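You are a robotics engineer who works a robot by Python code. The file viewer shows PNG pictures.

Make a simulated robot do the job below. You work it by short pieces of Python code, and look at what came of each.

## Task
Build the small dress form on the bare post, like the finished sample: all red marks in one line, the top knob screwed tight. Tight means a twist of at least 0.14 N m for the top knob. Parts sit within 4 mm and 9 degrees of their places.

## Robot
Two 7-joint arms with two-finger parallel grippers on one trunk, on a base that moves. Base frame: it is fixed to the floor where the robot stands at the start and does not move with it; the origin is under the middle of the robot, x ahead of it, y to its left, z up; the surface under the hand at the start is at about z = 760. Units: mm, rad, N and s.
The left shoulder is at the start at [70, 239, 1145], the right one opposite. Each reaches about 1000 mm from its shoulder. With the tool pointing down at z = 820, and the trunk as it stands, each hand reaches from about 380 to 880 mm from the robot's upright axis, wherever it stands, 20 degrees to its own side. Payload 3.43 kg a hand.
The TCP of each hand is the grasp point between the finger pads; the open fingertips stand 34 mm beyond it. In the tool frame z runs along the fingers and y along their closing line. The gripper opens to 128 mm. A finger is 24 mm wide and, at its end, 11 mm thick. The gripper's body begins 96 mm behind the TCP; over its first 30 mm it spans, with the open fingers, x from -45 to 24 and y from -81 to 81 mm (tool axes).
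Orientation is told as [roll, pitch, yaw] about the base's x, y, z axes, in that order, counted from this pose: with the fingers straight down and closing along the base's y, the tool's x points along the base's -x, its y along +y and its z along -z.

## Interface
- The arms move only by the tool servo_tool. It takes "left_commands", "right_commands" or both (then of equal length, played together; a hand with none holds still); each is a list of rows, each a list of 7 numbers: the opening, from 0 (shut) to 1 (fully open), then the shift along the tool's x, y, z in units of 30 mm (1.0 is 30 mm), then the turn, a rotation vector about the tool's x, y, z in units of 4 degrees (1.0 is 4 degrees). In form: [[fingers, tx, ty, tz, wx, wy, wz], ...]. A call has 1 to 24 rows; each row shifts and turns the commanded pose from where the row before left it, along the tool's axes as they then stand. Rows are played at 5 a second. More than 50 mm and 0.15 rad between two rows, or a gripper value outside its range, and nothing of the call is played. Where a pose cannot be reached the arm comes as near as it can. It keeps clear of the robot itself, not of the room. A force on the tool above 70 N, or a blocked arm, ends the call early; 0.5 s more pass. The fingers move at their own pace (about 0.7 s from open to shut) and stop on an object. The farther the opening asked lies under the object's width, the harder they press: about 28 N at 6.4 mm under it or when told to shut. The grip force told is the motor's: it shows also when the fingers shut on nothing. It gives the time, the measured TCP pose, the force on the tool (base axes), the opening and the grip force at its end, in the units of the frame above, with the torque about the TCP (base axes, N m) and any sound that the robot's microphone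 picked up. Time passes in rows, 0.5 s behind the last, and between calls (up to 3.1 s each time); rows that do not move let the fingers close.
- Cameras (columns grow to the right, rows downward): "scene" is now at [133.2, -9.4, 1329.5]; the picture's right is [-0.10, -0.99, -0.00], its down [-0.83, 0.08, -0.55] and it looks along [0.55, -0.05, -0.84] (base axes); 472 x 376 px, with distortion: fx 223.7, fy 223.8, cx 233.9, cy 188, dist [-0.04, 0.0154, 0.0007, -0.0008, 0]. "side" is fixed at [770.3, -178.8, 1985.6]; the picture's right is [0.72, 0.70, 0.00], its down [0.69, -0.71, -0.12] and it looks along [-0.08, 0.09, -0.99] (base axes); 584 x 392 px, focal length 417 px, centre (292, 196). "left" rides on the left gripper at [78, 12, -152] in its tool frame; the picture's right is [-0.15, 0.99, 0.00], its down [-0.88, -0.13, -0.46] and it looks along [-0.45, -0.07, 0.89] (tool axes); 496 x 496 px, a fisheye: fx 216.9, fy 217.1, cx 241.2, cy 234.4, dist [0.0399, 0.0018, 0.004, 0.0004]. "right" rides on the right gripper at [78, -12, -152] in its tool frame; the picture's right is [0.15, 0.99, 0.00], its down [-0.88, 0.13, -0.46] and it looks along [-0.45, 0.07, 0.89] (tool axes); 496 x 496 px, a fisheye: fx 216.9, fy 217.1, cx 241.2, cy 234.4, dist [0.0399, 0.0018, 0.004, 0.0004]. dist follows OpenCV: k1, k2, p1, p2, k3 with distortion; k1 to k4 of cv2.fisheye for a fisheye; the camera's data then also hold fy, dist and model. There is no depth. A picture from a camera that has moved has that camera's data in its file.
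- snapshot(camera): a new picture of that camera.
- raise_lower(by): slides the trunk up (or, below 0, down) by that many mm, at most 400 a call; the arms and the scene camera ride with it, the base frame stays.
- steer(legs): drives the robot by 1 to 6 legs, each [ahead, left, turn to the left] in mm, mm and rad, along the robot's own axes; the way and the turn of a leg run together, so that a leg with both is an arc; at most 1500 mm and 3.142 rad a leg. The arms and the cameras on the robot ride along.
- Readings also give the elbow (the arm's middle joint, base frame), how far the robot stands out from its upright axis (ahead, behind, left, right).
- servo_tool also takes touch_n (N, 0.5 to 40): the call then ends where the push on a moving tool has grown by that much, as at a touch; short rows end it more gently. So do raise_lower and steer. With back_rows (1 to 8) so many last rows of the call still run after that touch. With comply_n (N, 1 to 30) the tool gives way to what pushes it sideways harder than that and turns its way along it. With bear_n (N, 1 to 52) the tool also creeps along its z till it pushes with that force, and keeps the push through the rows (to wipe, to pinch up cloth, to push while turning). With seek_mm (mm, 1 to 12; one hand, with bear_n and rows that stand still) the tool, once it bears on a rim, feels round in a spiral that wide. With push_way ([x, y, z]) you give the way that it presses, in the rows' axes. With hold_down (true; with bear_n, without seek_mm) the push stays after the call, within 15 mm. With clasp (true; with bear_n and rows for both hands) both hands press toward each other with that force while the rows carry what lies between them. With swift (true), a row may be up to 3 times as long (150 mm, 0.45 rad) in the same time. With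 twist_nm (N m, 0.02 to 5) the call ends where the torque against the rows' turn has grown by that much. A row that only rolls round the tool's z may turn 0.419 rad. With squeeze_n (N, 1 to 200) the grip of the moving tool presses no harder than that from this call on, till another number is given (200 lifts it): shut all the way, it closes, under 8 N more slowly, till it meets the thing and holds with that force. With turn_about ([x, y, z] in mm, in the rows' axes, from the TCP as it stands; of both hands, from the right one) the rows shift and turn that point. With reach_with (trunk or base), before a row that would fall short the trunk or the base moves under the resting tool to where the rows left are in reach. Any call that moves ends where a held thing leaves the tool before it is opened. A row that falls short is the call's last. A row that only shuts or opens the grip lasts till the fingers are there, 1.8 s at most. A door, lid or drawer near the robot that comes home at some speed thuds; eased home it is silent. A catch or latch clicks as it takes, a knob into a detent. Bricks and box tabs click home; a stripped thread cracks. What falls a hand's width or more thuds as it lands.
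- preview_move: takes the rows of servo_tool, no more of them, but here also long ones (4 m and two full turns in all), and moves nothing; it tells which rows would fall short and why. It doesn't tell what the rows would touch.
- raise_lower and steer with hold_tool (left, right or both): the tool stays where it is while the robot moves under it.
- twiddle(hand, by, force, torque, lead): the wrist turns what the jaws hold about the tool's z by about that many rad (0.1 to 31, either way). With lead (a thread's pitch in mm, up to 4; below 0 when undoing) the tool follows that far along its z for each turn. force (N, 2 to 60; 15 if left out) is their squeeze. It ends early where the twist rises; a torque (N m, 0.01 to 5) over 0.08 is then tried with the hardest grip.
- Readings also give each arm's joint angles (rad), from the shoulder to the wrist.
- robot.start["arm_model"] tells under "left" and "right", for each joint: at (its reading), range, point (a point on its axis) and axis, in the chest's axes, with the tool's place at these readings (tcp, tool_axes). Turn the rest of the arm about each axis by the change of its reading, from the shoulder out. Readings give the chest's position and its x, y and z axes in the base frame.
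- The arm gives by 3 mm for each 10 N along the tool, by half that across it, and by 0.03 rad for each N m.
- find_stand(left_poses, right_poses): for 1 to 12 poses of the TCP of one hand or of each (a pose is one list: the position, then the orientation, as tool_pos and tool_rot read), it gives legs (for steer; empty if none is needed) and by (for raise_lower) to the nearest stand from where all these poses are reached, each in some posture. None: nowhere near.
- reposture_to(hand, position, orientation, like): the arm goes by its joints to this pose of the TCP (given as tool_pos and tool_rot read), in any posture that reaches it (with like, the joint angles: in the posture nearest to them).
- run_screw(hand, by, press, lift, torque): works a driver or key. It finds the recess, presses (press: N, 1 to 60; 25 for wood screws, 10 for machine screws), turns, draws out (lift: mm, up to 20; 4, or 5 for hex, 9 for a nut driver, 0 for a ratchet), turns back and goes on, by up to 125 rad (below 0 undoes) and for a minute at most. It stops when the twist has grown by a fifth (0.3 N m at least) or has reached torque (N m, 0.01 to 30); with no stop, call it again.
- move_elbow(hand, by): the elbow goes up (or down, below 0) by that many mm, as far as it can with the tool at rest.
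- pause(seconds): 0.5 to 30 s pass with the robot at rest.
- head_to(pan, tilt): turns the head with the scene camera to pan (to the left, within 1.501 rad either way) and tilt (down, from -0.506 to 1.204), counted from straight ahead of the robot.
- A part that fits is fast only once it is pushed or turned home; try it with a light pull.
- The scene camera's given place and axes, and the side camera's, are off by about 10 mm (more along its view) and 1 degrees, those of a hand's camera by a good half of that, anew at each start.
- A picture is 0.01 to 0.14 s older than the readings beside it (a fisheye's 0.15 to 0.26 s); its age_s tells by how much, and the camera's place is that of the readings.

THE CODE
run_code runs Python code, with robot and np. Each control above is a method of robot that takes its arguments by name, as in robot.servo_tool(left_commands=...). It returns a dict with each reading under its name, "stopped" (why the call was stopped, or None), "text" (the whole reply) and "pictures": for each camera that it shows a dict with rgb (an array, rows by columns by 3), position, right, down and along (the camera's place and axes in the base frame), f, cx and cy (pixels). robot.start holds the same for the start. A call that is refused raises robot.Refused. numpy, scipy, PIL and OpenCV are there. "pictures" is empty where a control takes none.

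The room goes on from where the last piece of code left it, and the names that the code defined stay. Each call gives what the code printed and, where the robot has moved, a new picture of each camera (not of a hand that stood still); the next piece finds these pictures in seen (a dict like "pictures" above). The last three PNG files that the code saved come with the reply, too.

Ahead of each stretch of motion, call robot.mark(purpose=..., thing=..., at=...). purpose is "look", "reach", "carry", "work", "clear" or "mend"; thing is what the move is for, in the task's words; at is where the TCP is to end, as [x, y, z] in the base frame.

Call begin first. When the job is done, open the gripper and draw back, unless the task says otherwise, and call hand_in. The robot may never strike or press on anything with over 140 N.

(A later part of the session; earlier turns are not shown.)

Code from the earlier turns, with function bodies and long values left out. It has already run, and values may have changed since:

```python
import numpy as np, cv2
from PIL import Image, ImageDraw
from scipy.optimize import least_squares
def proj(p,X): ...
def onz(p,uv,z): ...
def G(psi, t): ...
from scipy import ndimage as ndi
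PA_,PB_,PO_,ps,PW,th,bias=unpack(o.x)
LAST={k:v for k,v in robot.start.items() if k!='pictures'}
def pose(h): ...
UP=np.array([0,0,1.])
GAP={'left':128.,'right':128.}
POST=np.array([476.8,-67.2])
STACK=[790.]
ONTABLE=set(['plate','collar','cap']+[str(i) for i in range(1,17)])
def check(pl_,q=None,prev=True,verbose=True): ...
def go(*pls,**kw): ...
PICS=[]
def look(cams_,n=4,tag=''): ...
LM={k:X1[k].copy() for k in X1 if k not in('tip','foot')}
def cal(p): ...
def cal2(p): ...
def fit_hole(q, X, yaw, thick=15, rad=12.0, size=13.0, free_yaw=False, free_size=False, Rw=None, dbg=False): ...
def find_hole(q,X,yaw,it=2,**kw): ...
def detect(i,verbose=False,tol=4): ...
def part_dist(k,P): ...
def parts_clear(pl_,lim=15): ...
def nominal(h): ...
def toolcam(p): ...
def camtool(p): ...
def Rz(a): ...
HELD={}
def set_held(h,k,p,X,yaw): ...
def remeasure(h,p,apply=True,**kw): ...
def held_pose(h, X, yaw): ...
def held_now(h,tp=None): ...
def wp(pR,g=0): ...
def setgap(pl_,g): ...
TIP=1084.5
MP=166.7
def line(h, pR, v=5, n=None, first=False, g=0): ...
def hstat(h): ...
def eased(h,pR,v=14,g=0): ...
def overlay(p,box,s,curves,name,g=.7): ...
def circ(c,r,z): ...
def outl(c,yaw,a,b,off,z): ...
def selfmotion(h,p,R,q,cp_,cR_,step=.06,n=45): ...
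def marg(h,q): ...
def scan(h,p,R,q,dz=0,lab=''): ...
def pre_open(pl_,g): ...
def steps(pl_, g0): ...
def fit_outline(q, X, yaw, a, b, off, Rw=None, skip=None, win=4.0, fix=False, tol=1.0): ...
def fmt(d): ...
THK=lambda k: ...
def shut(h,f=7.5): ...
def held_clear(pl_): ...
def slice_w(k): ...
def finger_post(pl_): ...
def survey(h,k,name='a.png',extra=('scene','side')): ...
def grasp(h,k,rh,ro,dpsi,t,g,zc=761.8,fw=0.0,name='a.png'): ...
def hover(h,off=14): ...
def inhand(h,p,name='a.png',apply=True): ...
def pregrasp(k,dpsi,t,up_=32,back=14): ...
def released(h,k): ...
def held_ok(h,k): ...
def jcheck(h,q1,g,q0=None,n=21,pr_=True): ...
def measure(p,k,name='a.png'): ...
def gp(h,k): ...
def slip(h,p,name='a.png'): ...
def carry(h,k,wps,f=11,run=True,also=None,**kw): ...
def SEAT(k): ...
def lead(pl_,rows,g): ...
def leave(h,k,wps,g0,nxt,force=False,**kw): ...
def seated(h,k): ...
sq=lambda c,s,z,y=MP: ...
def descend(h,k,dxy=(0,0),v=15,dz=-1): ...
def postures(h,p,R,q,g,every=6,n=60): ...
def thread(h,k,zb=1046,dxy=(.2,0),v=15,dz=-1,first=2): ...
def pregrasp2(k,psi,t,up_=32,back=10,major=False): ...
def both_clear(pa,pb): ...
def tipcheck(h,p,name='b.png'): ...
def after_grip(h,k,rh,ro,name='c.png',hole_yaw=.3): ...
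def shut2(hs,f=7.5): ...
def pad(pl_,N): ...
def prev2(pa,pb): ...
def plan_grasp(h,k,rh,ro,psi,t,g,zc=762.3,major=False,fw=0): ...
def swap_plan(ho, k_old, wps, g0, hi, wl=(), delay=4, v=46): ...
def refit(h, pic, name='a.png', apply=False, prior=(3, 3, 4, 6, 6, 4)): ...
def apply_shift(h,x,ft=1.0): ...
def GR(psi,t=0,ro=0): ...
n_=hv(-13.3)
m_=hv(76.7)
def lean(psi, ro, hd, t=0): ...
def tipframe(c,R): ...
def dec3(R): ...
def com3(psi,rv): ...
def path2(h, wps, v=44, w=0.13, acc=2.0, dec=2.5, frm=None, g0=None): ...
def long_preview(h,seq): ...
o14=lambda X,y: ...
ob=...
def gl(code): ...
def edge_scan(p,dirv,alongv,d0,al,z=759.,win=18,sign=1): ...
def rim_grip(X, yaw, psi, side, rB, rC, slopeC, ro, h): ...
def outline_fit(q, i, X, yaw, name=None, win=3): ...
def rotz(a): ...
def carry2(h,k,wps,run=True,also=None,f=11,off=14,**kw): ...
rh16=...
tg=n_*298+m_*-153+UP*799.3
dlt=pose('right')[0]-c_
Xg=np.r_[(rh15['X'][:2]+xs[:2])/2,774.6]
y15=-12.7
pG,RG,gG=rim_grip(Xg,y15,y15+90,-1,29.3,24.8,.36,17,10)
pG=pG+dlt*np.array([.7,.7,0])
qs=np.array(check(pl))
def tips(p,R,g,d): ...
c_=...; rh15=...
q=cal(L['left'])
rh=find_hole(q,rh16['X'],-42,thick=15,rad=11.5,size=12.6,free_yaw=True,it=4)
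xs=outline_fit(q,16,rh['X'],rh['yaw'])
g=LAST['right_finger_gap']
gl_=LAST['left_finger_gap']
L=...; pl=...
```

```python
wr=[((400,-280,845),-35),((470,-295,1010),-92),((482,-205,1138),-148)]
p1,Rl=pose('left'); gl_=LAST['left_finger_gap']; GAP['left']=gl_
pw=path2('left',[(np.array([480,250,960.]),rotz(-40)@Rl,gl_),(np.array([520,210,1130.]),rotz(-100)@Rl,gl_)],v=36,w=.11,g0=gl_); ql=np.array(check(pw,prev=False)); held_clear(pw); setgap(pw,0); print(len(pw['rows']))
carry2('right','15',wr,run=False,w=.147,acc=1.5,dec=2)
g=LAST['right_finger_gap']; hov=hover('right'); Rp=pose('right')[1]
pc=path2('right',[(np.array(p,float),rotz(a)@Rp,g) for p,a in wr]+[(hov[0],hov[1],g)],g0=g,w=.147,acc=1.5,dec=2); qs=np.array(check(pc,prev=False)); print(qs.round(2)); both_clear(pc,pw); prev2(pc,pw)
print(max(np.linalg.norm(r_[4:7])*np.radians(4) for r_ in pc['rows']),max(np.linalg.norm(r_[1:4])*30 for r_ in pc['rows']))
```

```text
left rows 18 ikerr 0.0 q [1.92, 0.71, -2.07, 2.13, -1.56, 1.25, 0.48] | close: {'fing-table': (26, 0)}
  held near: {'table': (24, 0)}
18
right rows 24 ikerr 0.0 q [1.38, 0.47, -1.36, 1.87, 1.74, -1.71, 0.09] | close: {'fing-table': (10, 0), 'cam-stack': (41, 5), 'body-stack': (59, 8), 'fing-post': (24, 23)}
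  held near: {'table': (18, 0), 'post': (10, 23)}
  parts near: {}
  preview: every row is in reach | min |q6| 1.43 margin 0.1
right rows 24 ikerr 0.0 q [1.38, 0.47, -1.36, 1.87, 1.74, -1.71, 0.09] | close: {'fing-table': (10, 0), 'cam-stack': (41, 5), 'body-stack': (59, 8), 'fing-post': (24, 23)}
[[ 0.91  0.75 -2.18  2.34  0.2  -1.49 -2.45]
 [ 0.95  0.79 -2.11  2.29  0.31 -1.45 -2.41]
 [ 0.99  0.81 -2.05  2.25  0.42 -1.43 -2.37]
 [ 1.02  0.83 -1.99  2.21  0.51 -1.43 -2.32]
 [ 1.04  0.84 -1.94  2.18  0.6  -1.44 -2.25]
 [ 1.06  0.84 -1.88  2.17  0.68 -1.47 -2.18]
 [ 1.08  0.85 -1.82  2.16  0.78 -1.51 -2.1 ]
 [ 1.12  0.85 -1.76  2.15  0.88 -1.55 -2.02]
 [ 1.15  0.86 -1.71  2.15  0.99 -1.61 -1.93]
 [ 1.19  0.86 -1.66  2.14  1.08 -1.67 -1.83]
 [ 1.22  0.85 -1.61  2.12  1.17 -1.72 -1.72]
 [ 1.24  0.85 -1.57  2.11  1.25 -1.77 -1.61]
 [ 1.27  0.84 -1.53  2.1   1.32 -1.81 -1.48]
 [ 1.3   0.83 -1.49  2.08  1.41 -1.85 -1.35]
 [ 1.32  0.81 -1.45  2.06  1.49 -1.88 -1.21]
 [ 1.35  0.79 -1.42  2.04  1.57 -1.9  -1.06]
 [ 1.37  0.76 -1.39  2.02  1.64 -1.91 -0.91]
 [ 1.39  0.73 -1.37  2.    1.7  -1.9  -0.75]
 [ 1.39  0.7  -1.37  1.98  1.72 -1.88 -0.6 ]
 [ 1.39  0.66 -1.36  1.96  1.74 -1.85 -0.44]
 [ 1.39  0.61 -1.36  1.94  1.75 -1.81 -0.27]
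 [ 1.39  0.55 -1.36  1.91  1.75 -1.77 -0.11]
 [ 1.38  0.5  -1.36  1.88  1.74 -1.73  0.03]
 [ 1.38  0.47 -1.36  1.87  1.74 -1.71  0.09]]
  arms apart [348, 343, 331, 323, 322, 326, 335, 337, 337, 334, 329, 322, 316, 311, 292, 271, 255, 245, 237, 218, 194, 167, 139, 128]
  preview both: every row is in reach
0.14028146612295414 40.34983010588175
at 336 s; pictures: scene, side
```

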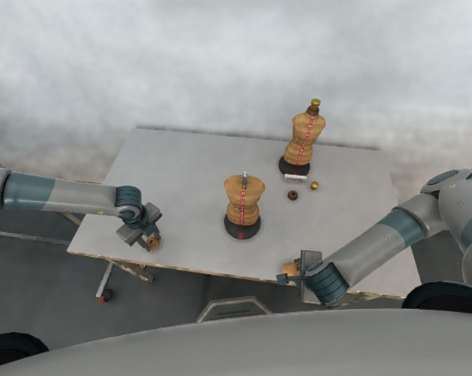

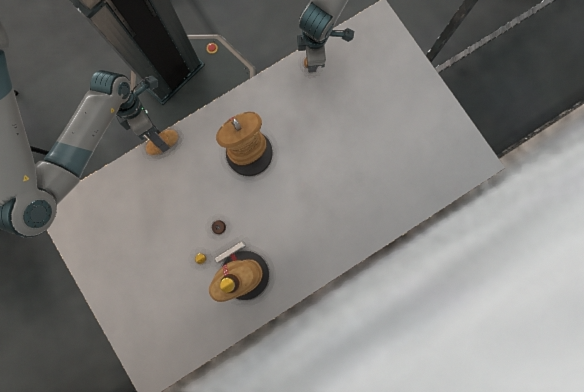

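```python
L=carry2('right','15',wr,also=pw,w=.147,acc=1.5,dec=2)
slip('right',L['right'],name='a.png'); Ll=look(['left'],tag='wait 16'); slip('left',Ll['left'],name='b.png')
print(long_preview('right',[held_pose('right',np.r_[POST,z+15],MP) for z in(1080,1060,1045,1032)]))
```

```text
right rows 24 ikerr 0.0 q [1.38, 0.47, -1.36, 1.87, 1.74, -1.71, 0.09] | close: {'fing-table': (10, 0), 'cam-stack': (41, 5), 'body-stack': (59, 8), 'fing-post': (24, 23)}
  held near: {'table': (18, 0), 'post': (10, 23)}
  parts near: {}
  preview: every row is in reach | min |q6| 1.43 margin 0.1
right t 341.0 stop None tcp [ 489.1  -68.8 1132.9] psi,t,roll 255.79 -0.25 16.44 corner [ 479.8  -66.  1100.3] 
   F [-1.0, 0.7, -0.7] M [-0.02, 0.02, 0.01] gap 49.8 grip 10.5 q [1.52, 0.49, -1.55, 1.9, 1.81, -1.56, 0.09] elbow [463.9, -411.4, 1360.0] chest [6.3, 0.0, 1378.7]
   text: ["left joints allow a turn about the tool's z of: [3.491, -2.443]", "right joints allow a turn about the tool's z of: [3.491, -3.142]"]
   off aim [-2.5  0.1 -0.4] [-0.28 -0.24 -0.13]
left t 341.0 stop None tcp [ 521.7  209.3 1130.8] psi,t,roll 309.15 -0.12 -4.58 corner [ 523.7  211.2 1096.9] 
   F [-0.2, -0.7, 0.8] M [0.01, 0.01, 0.01] gap 40.6 grip 10.7 q [1.92, 0.72, -2.06, 2.14, -1.56, 1.25, 0.48] elbow [398.4, 500.2, 1480.5] chest [6.3, 0.0, 1378.7]
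   text: ["left joints allow a turn about the tool's z of: [3.491, -2.443]", "right joints allow a turn about the tool's z of: [3.491, -3.142]"]
   off aim [ 1.7 -0.7  0.8] [-0.17  0.3  -0.16]
   hole-post [-2.4  0. ] bottom z 1098.1 yaw 166.6 lean [-0.24  0.28]
  slip of the digit [-0.26  0.06] match 0.96
  slip of the digit [-0.12  0.03] match 0.95
every row is in reach
at 341 s; pictures: scene, right, left, side, a.png, b.png
```

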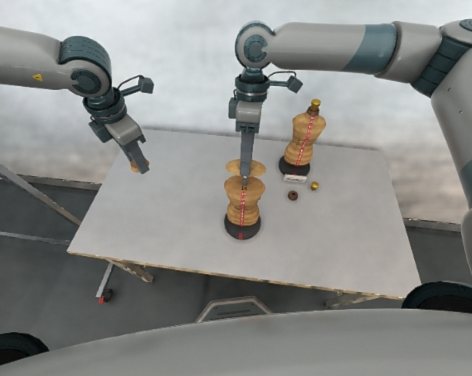

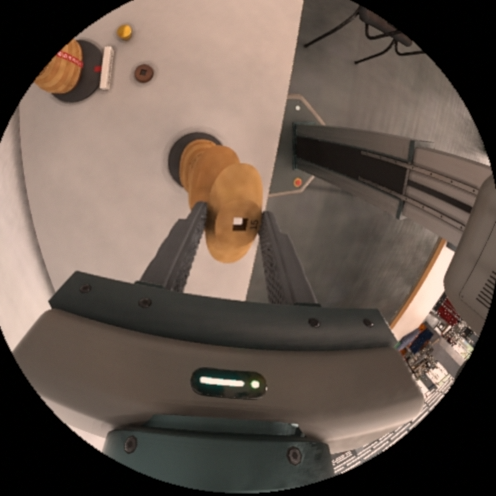

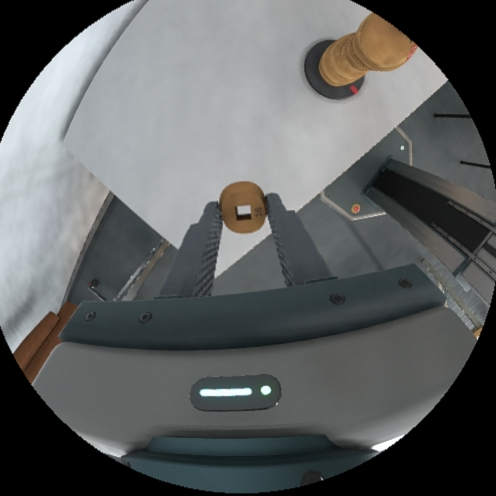

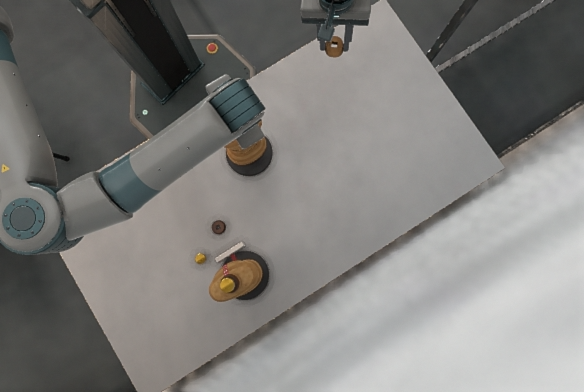

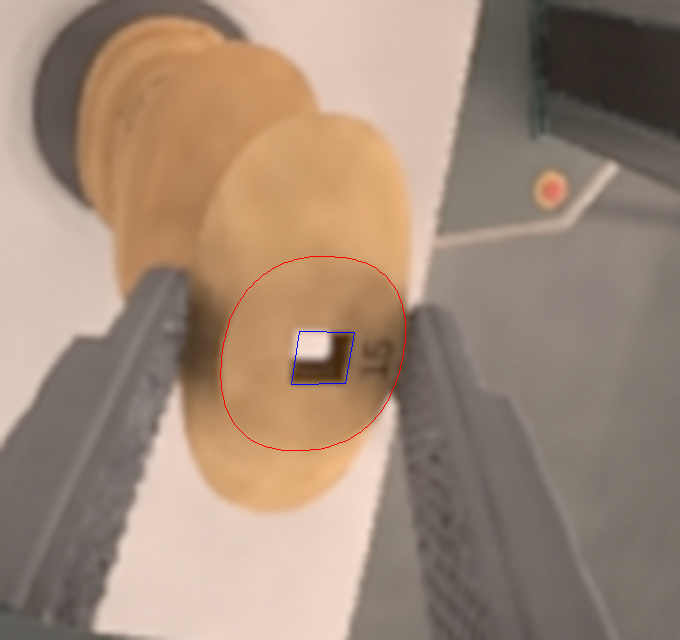

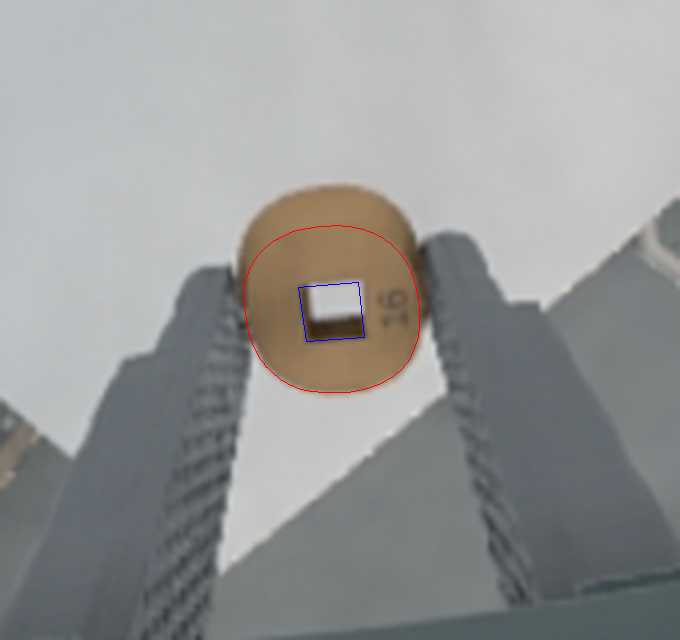

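```python
ok=thread('right','15',dxy=(.2,.2),dz=4.5,v=10); print(ok)
L=look(['right'],tag='seat 15'); slip('right',L['right'],name='a.png')
```

```text
right t 343.7 stop None tcp [ 492.5  -68.  1081.4] psi,t,roll 255.66 -0.31 16.99 corner [ 482.9  -64.9 1048.9] 
   F [-0.4, 0.5, 0.3] M [-0.01, -0.01, -0.01] gap 49.8 grip 10.4 q [1.44, 0.48, -1.59, 1.86, 1.74, -1.52, 0.05] elbow [461.0, -407.0, 1327.3] chest [6.2, 0.2, 1378.7]
   text: ["right joints allow a turn about the tool's z of: [2.967, -2.967]"]
   off aim [0.7 0.7 0.6] [-0.2   0.33 -0.24]
   hole-post [0.8 0.9] bottom z 1046.7 yaw 166.5 lean [0.33 0.2 ]
right t 344.8 stop None tcp [ 492.8  -68.7 1067.1] psi,t,roll 256.31 0.38 16.6 corner [ 483.1  -67.  1034.6] 
   F [0.0, 0.2, 1.3] M [-0.04, -0.01, 0.01] gap 49.8 grip 10.4 q [1.42, 0.49, -1.6, 1.87, 1.7, -1.5, 0.04] elbow [458.7, -415.1, 1320.7] chest [6.3, 0.1, 1378.8]
   text: ["right joints allow a turn about the tool's z of: [2.967, -2.967]"]
   off aim [ 1.  -0.   1.8] [ 0.32 -0.21  0.21]
   hole-post [1.3 0.2] bottom z 1032.3 yaw 166.9 lean [-0.21 -0.32]
True
  slip of the digit [ 2.17 -0.  ] match 0.18
at 345 s; pictures: scene, right, side, a.png
```

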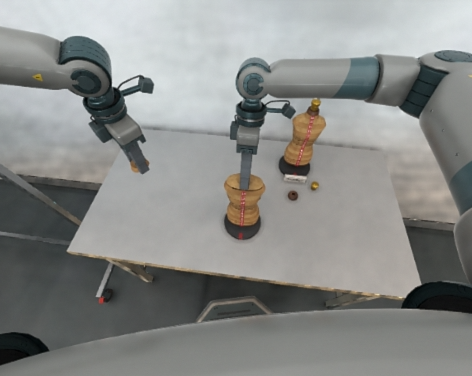

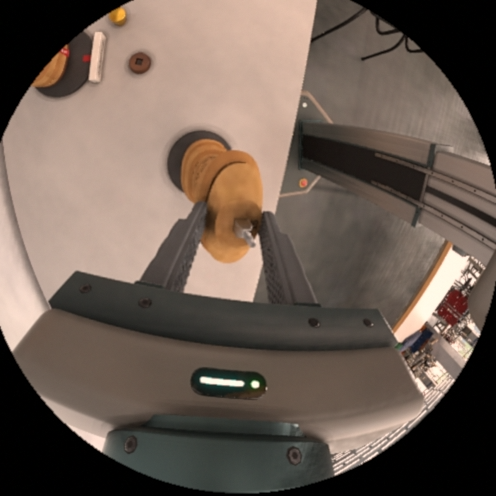

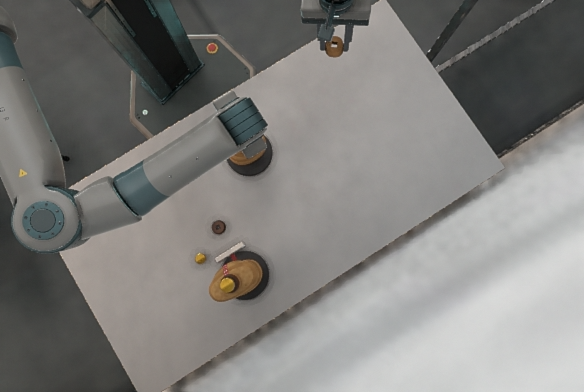

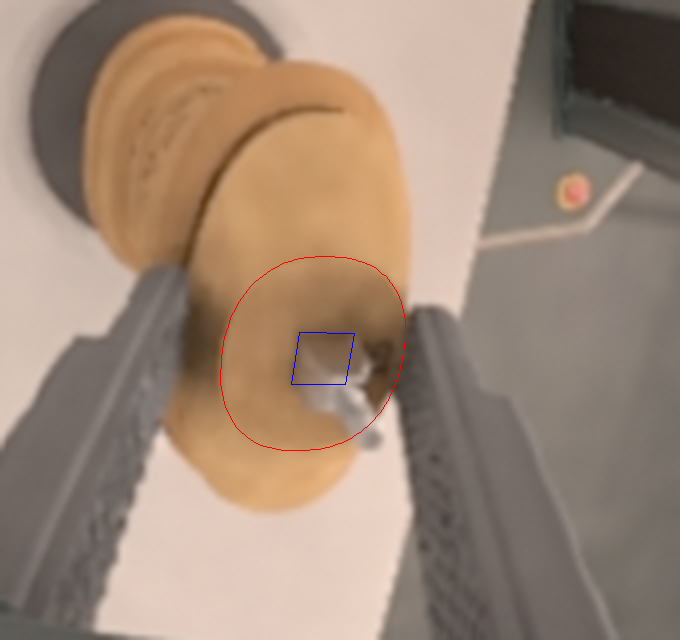

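```python
def rect_view(p,X,half=32,px=300,upv=UP):
    # straight perspective view of a spot, upright
    q=cal(p); o=np.array(q['position'],float); d=X-o; D=np.linalg.norm(d); d/=D; r_=np.cross(d,upv); r_/=np.linalg.norm(r_); u=np.cross(r_,d)
    g=(np.arange(px)+.5)/px*2*half-half; P=X+g[None,:,None]*r_-g[:,None,None]*u; uv=proj(q,P.reshape(-1,3)).astype(np.float32).reshape(px,px,2)
    im=cv2.remap(np.asarray(p['rgb'],np.float32),uv[...,0],uv[...,1],cv2.INTER_LANCZOS4); return im,D,np.degrees(np.arcsin(-d[2])),lambda P:(lambda w:np.c_[(w@r_+half)/(2*half)*px,(half-w@u)/(2*half)*px])(o+(P-o)*(D/((P-o)@d))[:,None]-X)
def views(X,lst,name,half=32,curves=(),n=8,g=.75):
    c=[]
    for p in lst:
        q=cal(p); uv=proj(q,X)[0]; d=X-np.array(q['position'],float)
        if p['cam'] in('left','right') and (np.hypot(uv[0]-248,uv[1]-245)>238 or uv[1]>275): continue
        c.append((np.linalg.norm(d),p))
    c.sort(key=lambda a:a[0]); W=Image.new('RGB',(1200,300*((min(n,len(c))+3)//4))); 
    for i,(D,p) in enumerate(c[:n]):
        im,D,el,f=rect_view(p,X,half); im=Image.fromarray((255*(np.clip(im,0,255)/255)**g).astype(np.uint8)); dr_=ImageDraw.Draw(im); dr_.text((4,4),'%s %s d%d el%d'%(p['cam'],p['tag'],D,el),fill=(0,0,255))
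        for P in curves: dr_.line([tuple(x) for x in f(P)],fill=(255,0,0))
        W.paste(im,(300*(i%4),300*(i//4)))
    W.save(name); return [p for D,p in c[:n]]
HP=[p for p in PICS if p['cam'] in('left','right')]
print(LM.get('cap'),LM.get('knob'))
vc=views(np.array([572.6,-286.4,767.]),HP,'a.png'); vk=views(np.array([612,-385,772.]),HP,'b.png'); vs=views(np.array([725.6,-329.4,1070.]),HP+[p for p in PICS if p['cam']=='scene'][-3:],'c.png',half=45)
```

```text
[ 572.4373046  -286.29125068  773.31903936] None
at 345 s; pictures: a.png, b.png, c.png
```

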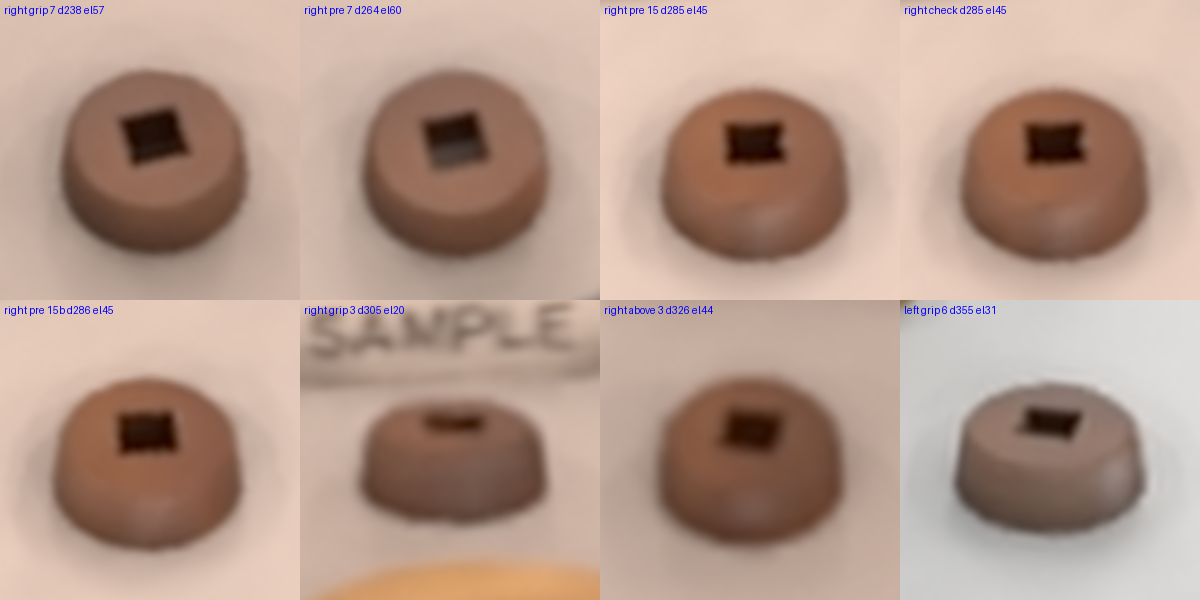

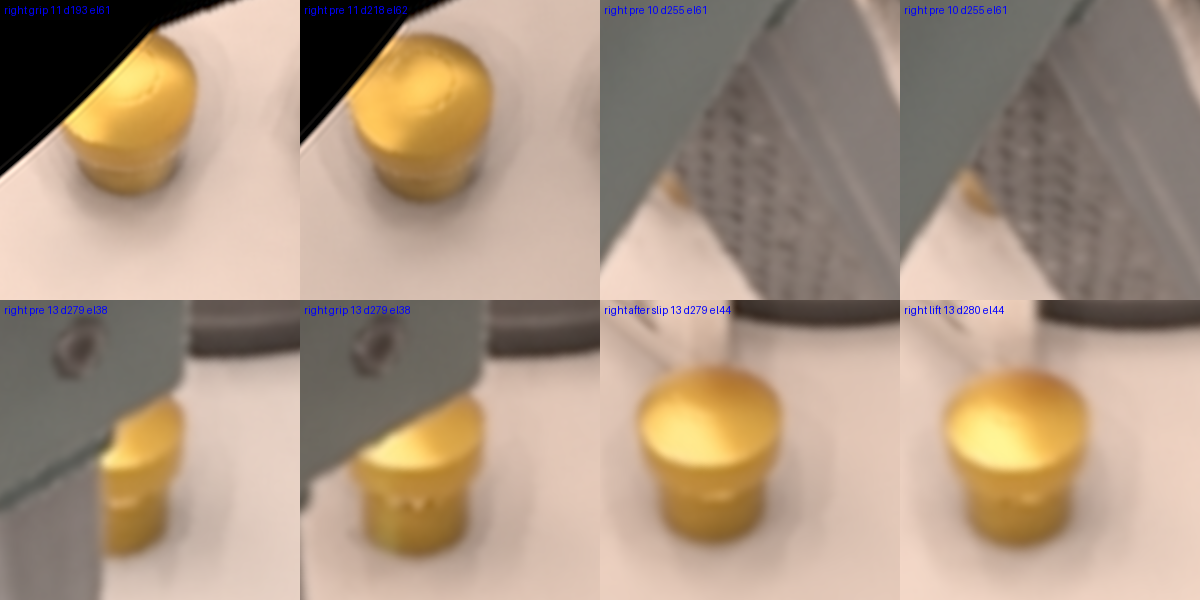

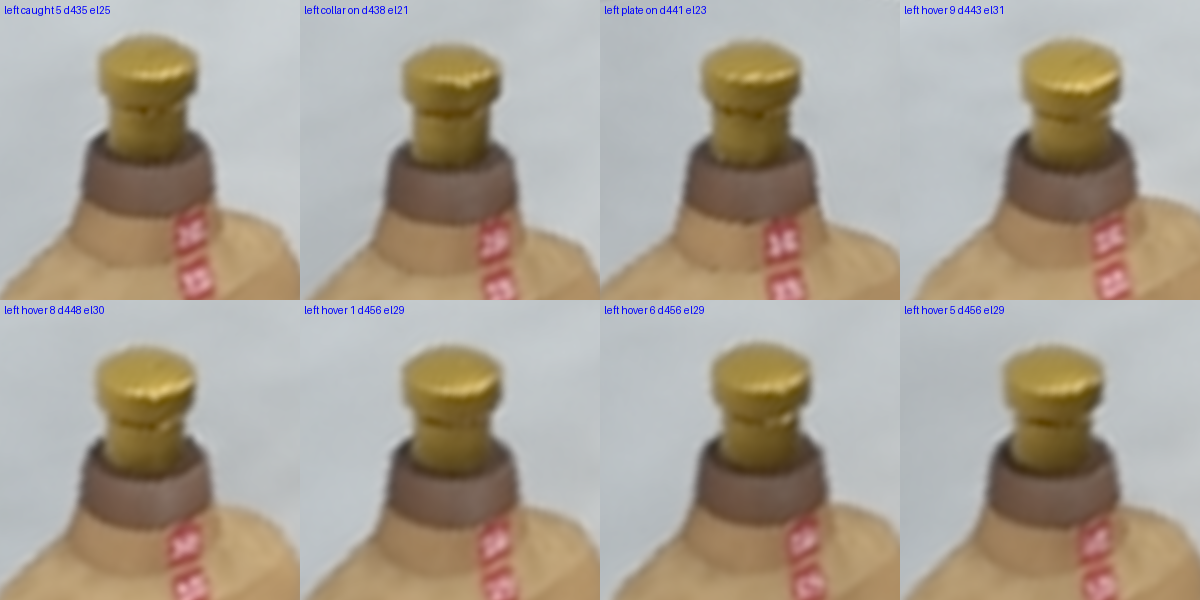

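```python
from scipy.spatial import ConvexHull
for p in vc[:5]:
    try: print(p['tag'],fmt(find_hole(cal(p),np.array([572.5,-286.3,773.3]),45 if 0 else 80,thick=14,rad=11,size=12.6,free_yaw=True,it=4)),fmt(find_hole(cal(p),np.array([572.5,-286.3,773.3]),45,thick=14,rad=11,size=12.6,free_yaw=True,it=4)))
    except Exception as e: print(e)
def rings(c,prof,n=48):
    a=np.linspace(0,2*np.pi,n,endpoint=False); return np.vstack([np.c_[c[0]+r*np.cos(a),c[1]+r*np.sin(a),np.full(n,z)] for r,z in prof])
def rev_res(q,parts,score,win=3,E=None):
    # outline points of a union of convex solids of revolution, with their measured edges
    H_=[ConvexHull(proj(q,P)) for P in parts]; out=[]
    for i,h_ in enumerate(H_):
        idx=h_.vertices; U=h_.points[idx]; t_=np.roll(U,-1,0)-np.roll(U,1,0); nn=np.c_[t_[:,1],-t_[:,0]]; nn/=np.linalg.norm(nn,axis=1)[:,None]; m=np.ones(len(U),bool)
        for j,o in enumerate(H_):
            if j!=i: m&=(U@o.equations[:,:2].T+o.equations[:,2]).max(1)>1
        s=np.arange(-win,win+.01,.25); Q=U[:,None]+nn[:,None]*s[None,:,None]; v=ndi.map_coordinates(score,[Q[...,1],Q[...,0]],order=1); a,b=v[:,:4].mean(1),v[:,-4:].mean(1)
        e=s[0]+.25*np.clip((v-b[:,None])/(a-b+1e-9)[:,None],0,1).sum(1); m&=((a-b)>.12)&(np.hypot(U[:,0]-248,U[:,1]-248)<240); out.append((idx[m],(U+nn*e[:,None])[m],nn[m]))
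    return out
def satur(p): im=np.asarray(p['rgb'],float); return (im[...,0]-im[...,2])/(im.sum(2)+30)
kn=lambda c,s,zb=759.3:[rings(c,[(s[0],zb),(s[0],zb+s[1])]),rings(c,[(s[2],zb+s[1]),(s[3],zb+s[4]),(s[3]*.5,zb+s[5])])]
KV=[p for p in HP if p['cam']=='right' and p['tag'] in('after slip 13','pre 15','down 15 16','edge 15','pre rim 15','grip 15','pre 11','lift 15 16','grip 7','pre 7')]
x=np.r_[[11,16,13,15,26,31.],np.tile([611,-384.],len(KV))]
for it in range(5):
    EE=[rev_res(cal(p),kn(x[6+2*i:8+2*i],x[:6]),satur(p),win=3.5) for i,p in enumerate(KV)]; QQ=[cal(p) for p in KV]
    def fres(y):
        o=[]
        for i,(q,E) in enumerate(zip(QQ,EE)):
            for P,(idx,U,nn) in zip(kn(y[6+2*i:8+2*i],y[:6]),E): o.append(np.sum((proj(q,P[idx])-U)*nn,1) if len(idx) else [])
            o.append((y[6+2*i:8+2*i]-y[6:].reshape(-1,2).mean(0))*.2)
        return np.concatenate(o)
    x=least_squares(fres,x,loss='soft_l1',f_scale=.4).x
print('neck r, neck h, head r low, head r, rim h, top h',x[:6].round(1)); print([(p['tag'],x[6+2*i:8+2*i].round(1).tolist(),sum(len(e[0]) for e in EE[i])) for i,p in enumerate(KV)])
KS=x[:6].copy(); KC=np.median(x[6:].reshape(-1,2),0); print(KC)
cl=lambda r,z:circ(KC,r,759.3+z)
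views(np.r_[KC,775],KV,'a.png',curves=[cl(KS[0],0),cl(KS[2],KS[1]),cl(KS[3],KS[4])]);
```

```text
grip 7 {'X': [572.25, -285.47, 773.3], 'yaw': 66.12, 'size': 12.6, 'sig': 0.84, 'rel': 0.05, 'n': 301} {'X': [572.25, -285.47, 773.3], 'yaw': 66.12, 'size': 12.6, 'sig': 0.84, 'rel': 0.05, 'n': 301}
pre 7 {'X': [572.52, -284.71, 773.3], 'yaw': 65.64, 'size': 12.6, 'sig': 0.87, 'rel': 0.04, 'n': 246} {'X': [572.52, -284.71, 773.3], 'yaw': 65.64, 'size': 12.6, 'sig': 0.87, 'rel': 0.04, 'n': 246}
pre 15 {'X': [568.23, -285.47, 773.3], 'yaw': 66.09, 'size': 12.6, 'sig': 0.78, 'rel': 0.08, 'n': 215} {'X': [568.23, -285.47, 773.3], 'yaw': 66.09, 'size': 12.6, 'sig': 0.78, 'rel': 0.08, 'n': 215}
check {'X': [568.23, -285.46, 773.3], 'yaw': 66.09, 'size': 12.6, 'sig': 0.79, 'rel': 0.08, 'n': 215} {'X': [568.23, -285.46, 773.3], 'yaw': 66.09, 'size': 12.6, 'sig': 0.79, 'rel': 0.08, 'n': 215}
pre 15b {'X': [571.78, -285.39, 773.3], 'yaw': 66.58, 'size': 12.6, 'sig': 0.77, 'rel': 0.06, 'n': 211} {'X': [571.78, -285.39, 773.3], 'yaw': 66.58, 'size': 12.6, 'sig': 0.77, 'rel': 0.06, 'n': 211}
neck r, neck h, head r low, head r, rim h, top h [10.7 18.8 13.8 14.4 26.3 29.8]
[('pre 7', [602.2, -381.3], 59), ('grip 7', [602.0, -381.5], 60), ('pre 11', [604.7, -384.6], 27), ('after slip 13', [603.8, -380.7], 60), ('pre 15', [597.3, -381.4], 58), ('down 15 16', [595.0, -379.5], 29), ('edge 15', [594.8, -378.8], 60), ('pre rim 15', [606.1, -387.2], 58), ('grip 15', [596.3, -381.2], 58), ('lift 15 16', [602.8, -383.7], 58)]
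[ 602.09461752 -381.32193824]
at 345 s; pictures: a.png
```

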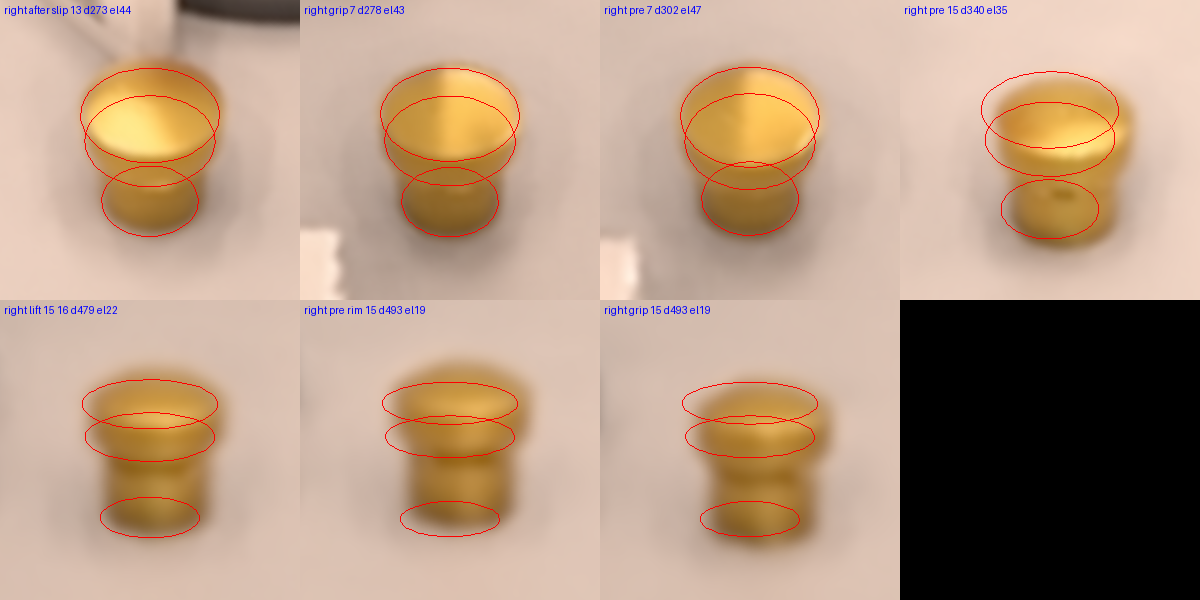

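```python
sg=np.array([onz(cal([p for p in PICS if p['cam']=='side'][-1]),np.array([uv_],float),785) for uv_ in[(215,260.5),(243.5,243)]]).reshape(-1,3); print('sign',sg.round(0))
CAP=np.array([572.3,-285.6,773.3]); YC=66.1
p0,Rp=pose('right'); GAP['right']=72; H15=HELD.pop('right'); STACK[0]=SEAT('15')+15
pcap=np.r_[CAP[:2],826]
wps=[(p0+np.array([5,-6,22]),Rp,72),(p0+np.array([-5,-100,22]),lean(254,10,346),72),(np.array([552,-275,905.]),G(247,0),62),(pcap,G(YC+180,0),62)]
pr=path2('right',wps); steps(pr,72); pre_open(pr,72); lead(pr,[[72/128,0,0,0,0,0,0]],72); qs=np.array(check(pr,prev=False)); parts_clear(pr); finger_post(pr); print(len(pr['rows']),np.abs(qs[:,5]).min())
g=LAST['left_finger_gap']; hov=hover('left'); Rl=pose('left')[1]
pc=path2('left',[(np.array([497,70,1140.]),rotz(-28)@Rl,g),(hov[0],hov[1],g)],v=38,g0=g); q2=np.array(check(pc,prev=False)); held_clear(pc); setgap(pc,0); print(len(pc['rows']))
lead(pc,[[0,0,0,0,0,0,0]]*(len(pr['rows'])-len(pc['rows'])),0); both_clear(pr,pc); prev2(pr,pc)
```

```text
sign [[ 638. -357.  785.]
 [ 661. -266.  785.]]
right rows 14 ikerr 0.0 q [1.11, 0.74, -1.75, 1.56, 1.21, -1.1, -0.22] | close: {'fing-post': (15, 2), 'fing-stack': (-17, 0), 'body-sample': (13, 13), 'fing-sample': (43, 13), 'fing-table': (30, 13), 'arm-sample': (46, 13)}
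  parts near: {}
[(15, -17), (15, -17), (15, -4), (23, 5), (58, 23), (95, 47), (118, 68), (127, 84), (130, 89), (140, 89), (149, 98), (156, 105)]
14 1.0968723249841539
left rows 10 ikerr 0.0 q [1.84, 0.11, -1.88, 1.95, -1.51, 1.22, 0.03] | close: {'cam-other': (-17, 5), 'fing-other': (-71, 9), 'body-other': (-67, 8), 'fing-post': (21, 9), 'arm-other': (11, 9), 'fing-stack': (60, 9)}
  held near: {'post': (10, 9)}
10
  arms apart [137, 137, 140, 171, 196, 203, 194, 186, 178, 177, 171, 149, 138, 135]
  preview both: every row is in reach
at 345 s; pictures: scene, side
```

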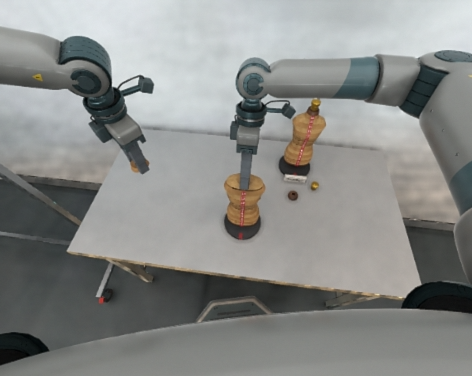

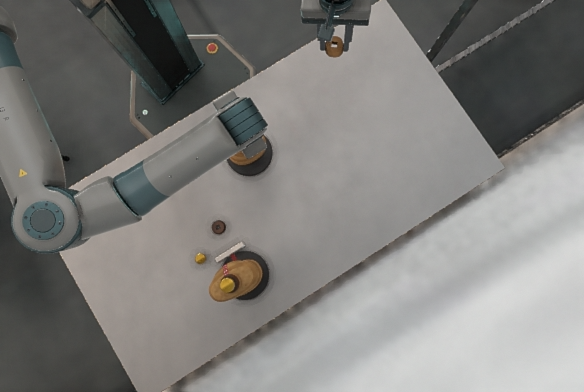

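```python
robot.mark(purpose='carry',thing='slice 16',at=[float(v) for v in held_pose('left',np.r_[POST,SEAT('16')+15],MP)[0]])
r=go(pr,pc,squeeze_n=10); hstat('left')
L=look(['left','right','scene','side'],n=6,tag='hover 16'); slip('left',L['left'],name='a.png')
q=cal(L['right']); rhc=find_hole(q,CAP,YC,thick=14,rad=11,size=12.6,free_yaw=True,it=4); print(fmt(rhc),camtool(L['right'])[0].round(1))
uv=proj(q,rhc['X'])[0].astype(int); overlay(q,(uv[0]-50,uv[1]-50,uv[0]+50,uv[1]+40),8,[(circ(rhc['X'][:2],18,773.3),(255,0,0)),(circ(rhc['X'][:2],20,759.3),(0,0,255))],'b.png')
q=cal(L['scene']); uv=proj(q,np.r_[POST,960])[0].astype(int)
overlay(q,(uv[0]-40,uv[1]-50,uv[0]+40,uv[1]+40),10,[(outl(POST,MP,PA_[15],PB_[15],PO_[15],SEAT('15')+15),(255,0,0)),(circ(POST,3,TIP),(0,0,255))],'c.png')
```

```text
right t 349.4 stop None tcp [ 573.  -286.7  824.3] psi,t,roll 246.35 -0.17 0.23 corner [ 573.  -286.4  790.3] 
   F [0.5, -0.8, 0.9] M [-0.01, 0.02, 0.02] gap 61.7 grip 0.0 q [1.11, 0.74, -1.74, 1.57, 1.2, -1.11, -0.22] elbow [369.1, -507.6, 1225.0] chest [5.9, -1.0, 1378.9]
   text: ["left joints allow a turn about the tool's z of: [2.967, -2.967]", "right joints allow a turn about the tool's z of: [3.316, -2.793]"]
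   off aim [ 0.7 -1.1 -1.7] [-0.06  0.28  0.25]
left t 349.4 stop None tcp [ 476.3  -63.6 1135.1] psi,t,roll 258.38 0.06 -5.21 corner [ 479.3  -64.3 1101.2] 
   F [-0.2, 0.4, 0.0] M [-0.04, 0.03, -0.05] gap 40.6 grip 11.2 q [1.85, 0.12, -1.89, 1.97, -1.52, 1.21, 0.05] elbow [484.9, 259.7, 1490.3] chest [5.9, -1.0, 1378.9]
   text: ["left joints allow a turn about the tool's z of: [2.967, -2.967]", "right joints allow a turn about the tool's z of: [3.316, -2.793]"]
   off aim [-1.2  1.7 -2.4] [0.03 0.07 0.05]
   hole-post [-1.3  1.7] bottom z 1096.1 yaw 166.8 lean [ 0.07 -0.03]
  slip of the digit [-0.13  0.02] match 0.97
{'X': [572.93, -284.87, 773.3], 'yaw': 65.6, 'size': 12.6, 'sig': 0.75, 'rel': 0.08, 'n': 360} [ 571.8 -285.6  824.2]
at 349 s; pictures: scene, right, left, side, a.png, b.png, c.png
```

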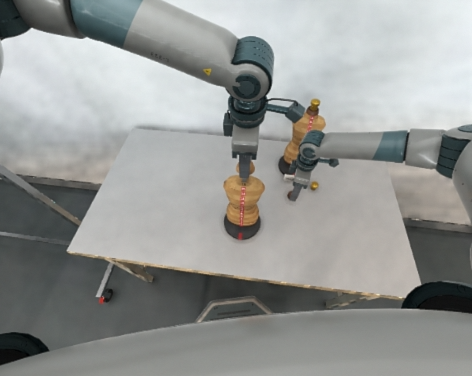

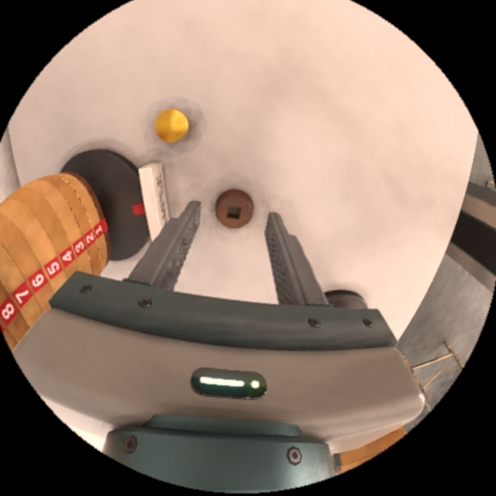

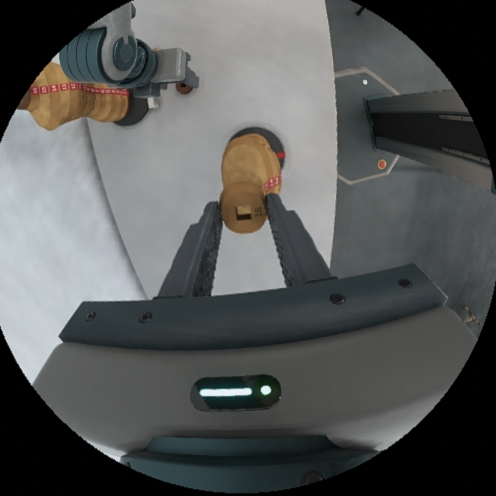

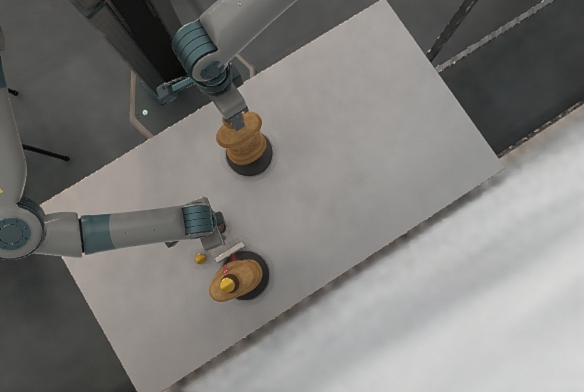

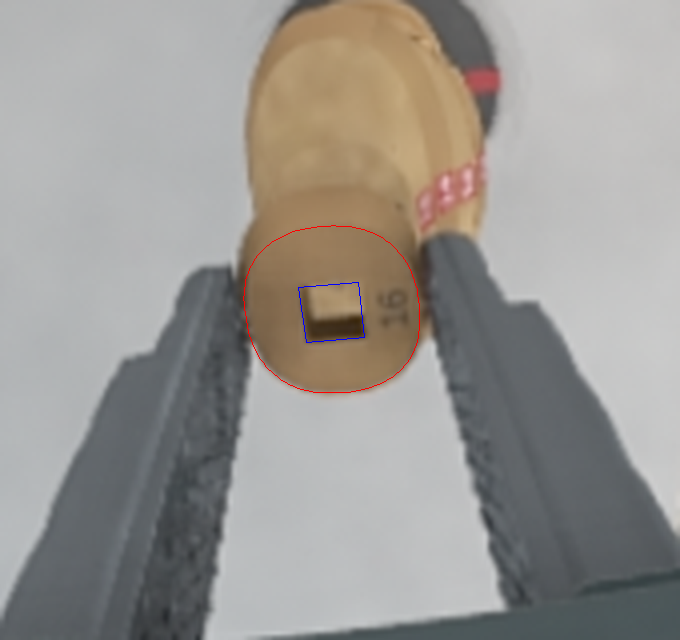

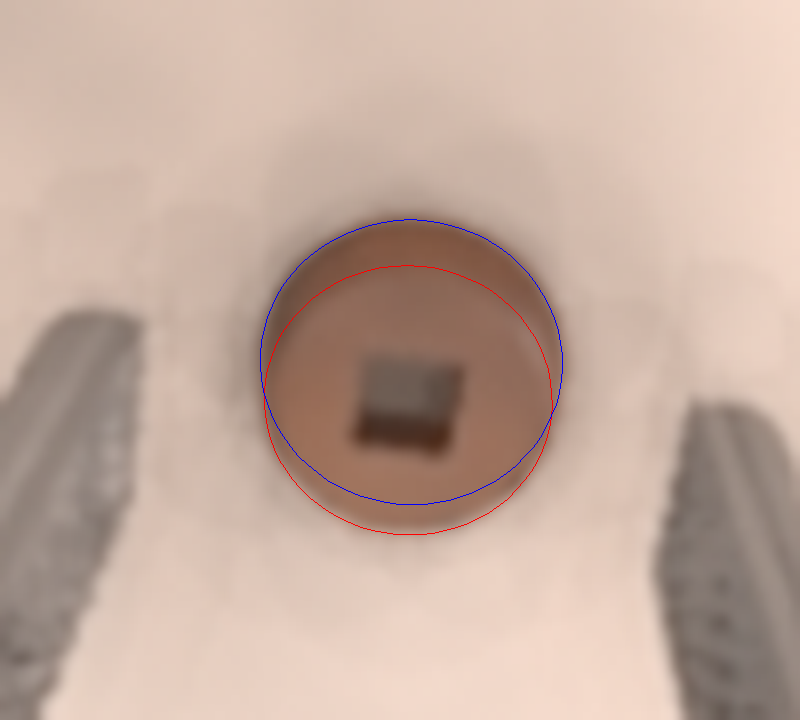

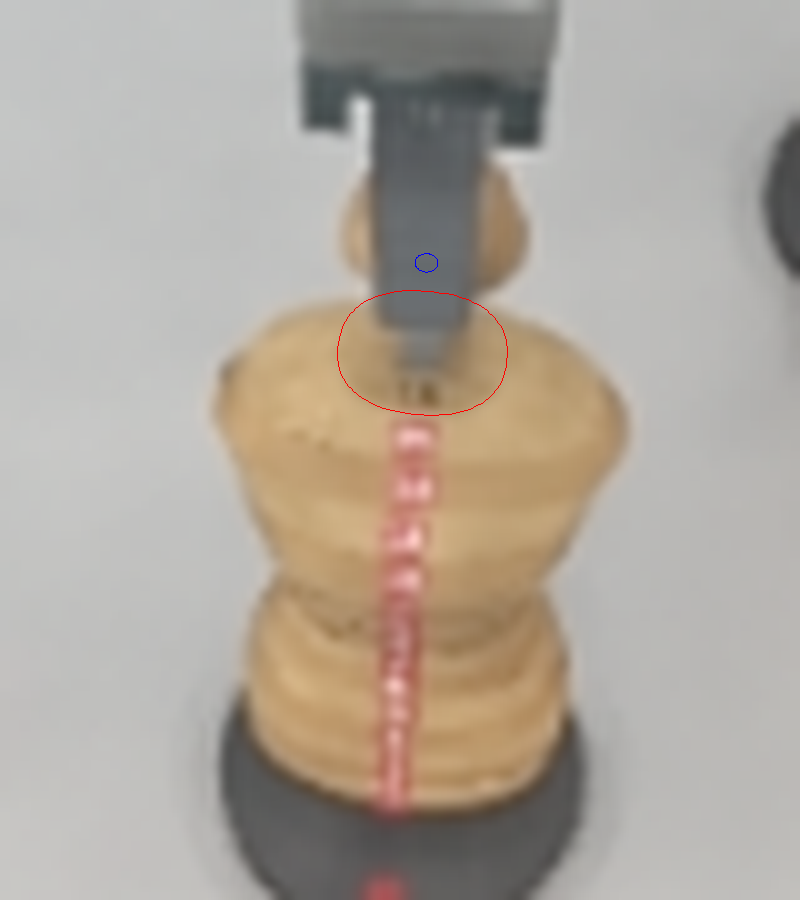

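```python
ok=thread('left','16',zb=1030,dxy=(.2,.1),dz=-3); print(ok)
L=look(['left','scene'],tag='seat 16'); slip('left',L['left'],name='a.png')
```

```text
left t 351.7 stop stopped in row 10 (left hand): the force on the tool changed by as much as was asked; the commanded pose now lies on the row's line, as far along as the tool got tcp [ 477.8  -64.9 1101.5] psi,t,roll 258.28 0.52 -4.98 corner [ 480.5  -66.4 1067.6] 
   F [-0.7, 2.6, -1.9] M [0.05, 0.06, -0.01] gap 40.6 grip 11.2 q [1.79, 0.1, -1.93, 1.96, -1.58, 1.19, 0.06] elbow [490.7, 250.5, 1464.6] chest [5.9, -0.9, 1378.8]
   text: ["left joints allow a turn about the tool's z of: [2.967, -2.967]", "stopped in row 10 (left hand): the force on the tool changed by as much as was asked; the commanded pose now lies on the row's line, as far along as the tool got"]
   off aim [ 0.1  0.3 24.5] [ 0.52  0.21 -0.  ]
   hole-post [0.2 0.6] bottom z 1062.5 yaw 166.7 lean [ 0.21 -0.52]
CAUGHT HIGH
False
  slip of the digit [-0.06  0.34] match 0.95
at 352 s; pictures: scene, left, side, a.png
```

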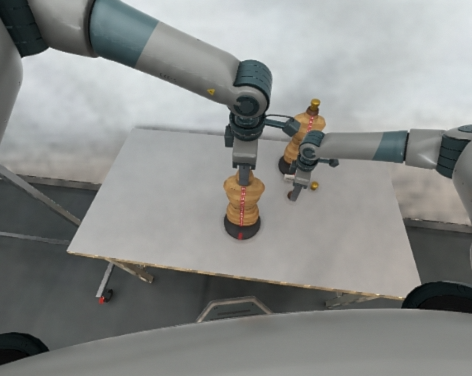

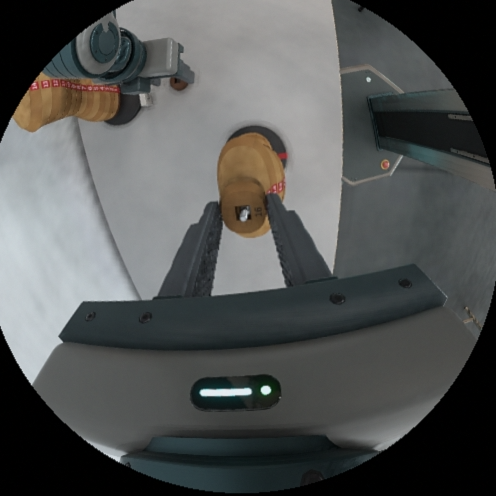

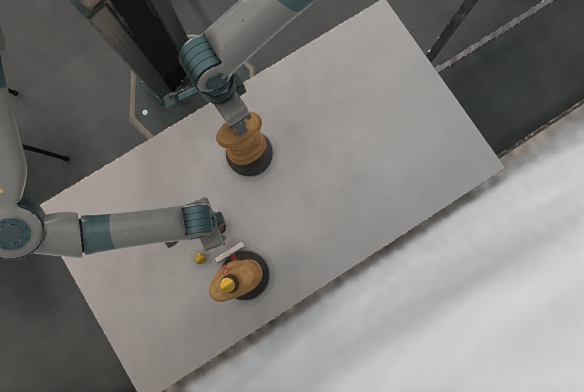

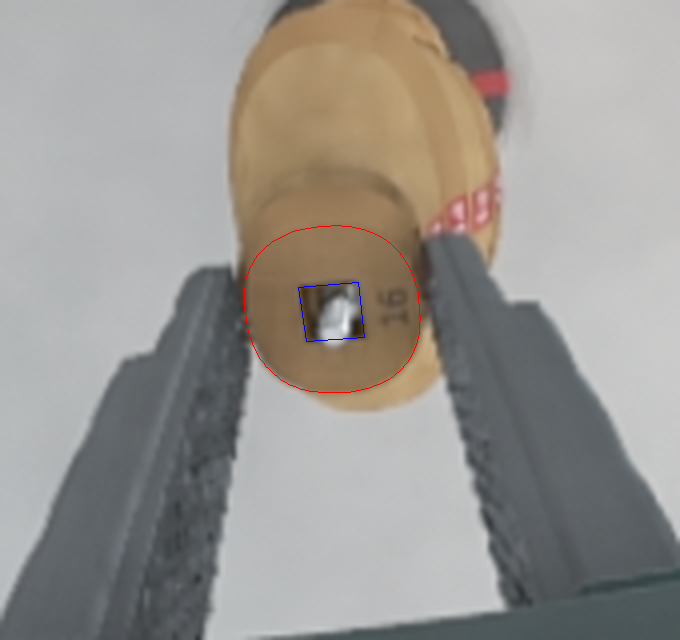

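```python
r=go(line('left',held_pose('left',np.r_[POST+(.1,1.2),SEAT('16')-3+15],MP),v=4,first=1),touch_n=9,comply_n=2); hstat('left')
L=look(['left','scene'],tag='seat 16'); slip('left',L['left'],name='a.png')
```

```text
left t 353.4 stop None tcp [ 478.3  -63.6 1077.6] psi,t,roll 258.43 0.12 -5.61 corner [ 481.5  -64.5 1043.8] 
   F [-0.4, 4.1, 3.5] M [0.1, 0.01, 0.05] gap 40.6 grip 9.9 q [1.76, 0.09, -1.95, 1.96, -1.64, 1.17, 0.08] elbow [493.5, 249.5, 1448.1] chest [5.6, 0.3, 1378.3]
   text: ["left joints allow a turn about the tool's z of: [2.967, -2.967]"]
   off aim [0.7 0.5 0.6] [ 0.   -0.33  0.11]
   hole-post [0.9 1.7] bottom z 1038.6 yaw 166.8 lean [-0.33 -0.01]
  slip of the digit [-0.18 -0.  ] match 0.94
at 353 s; pictures: scene, left, side, a.png
```

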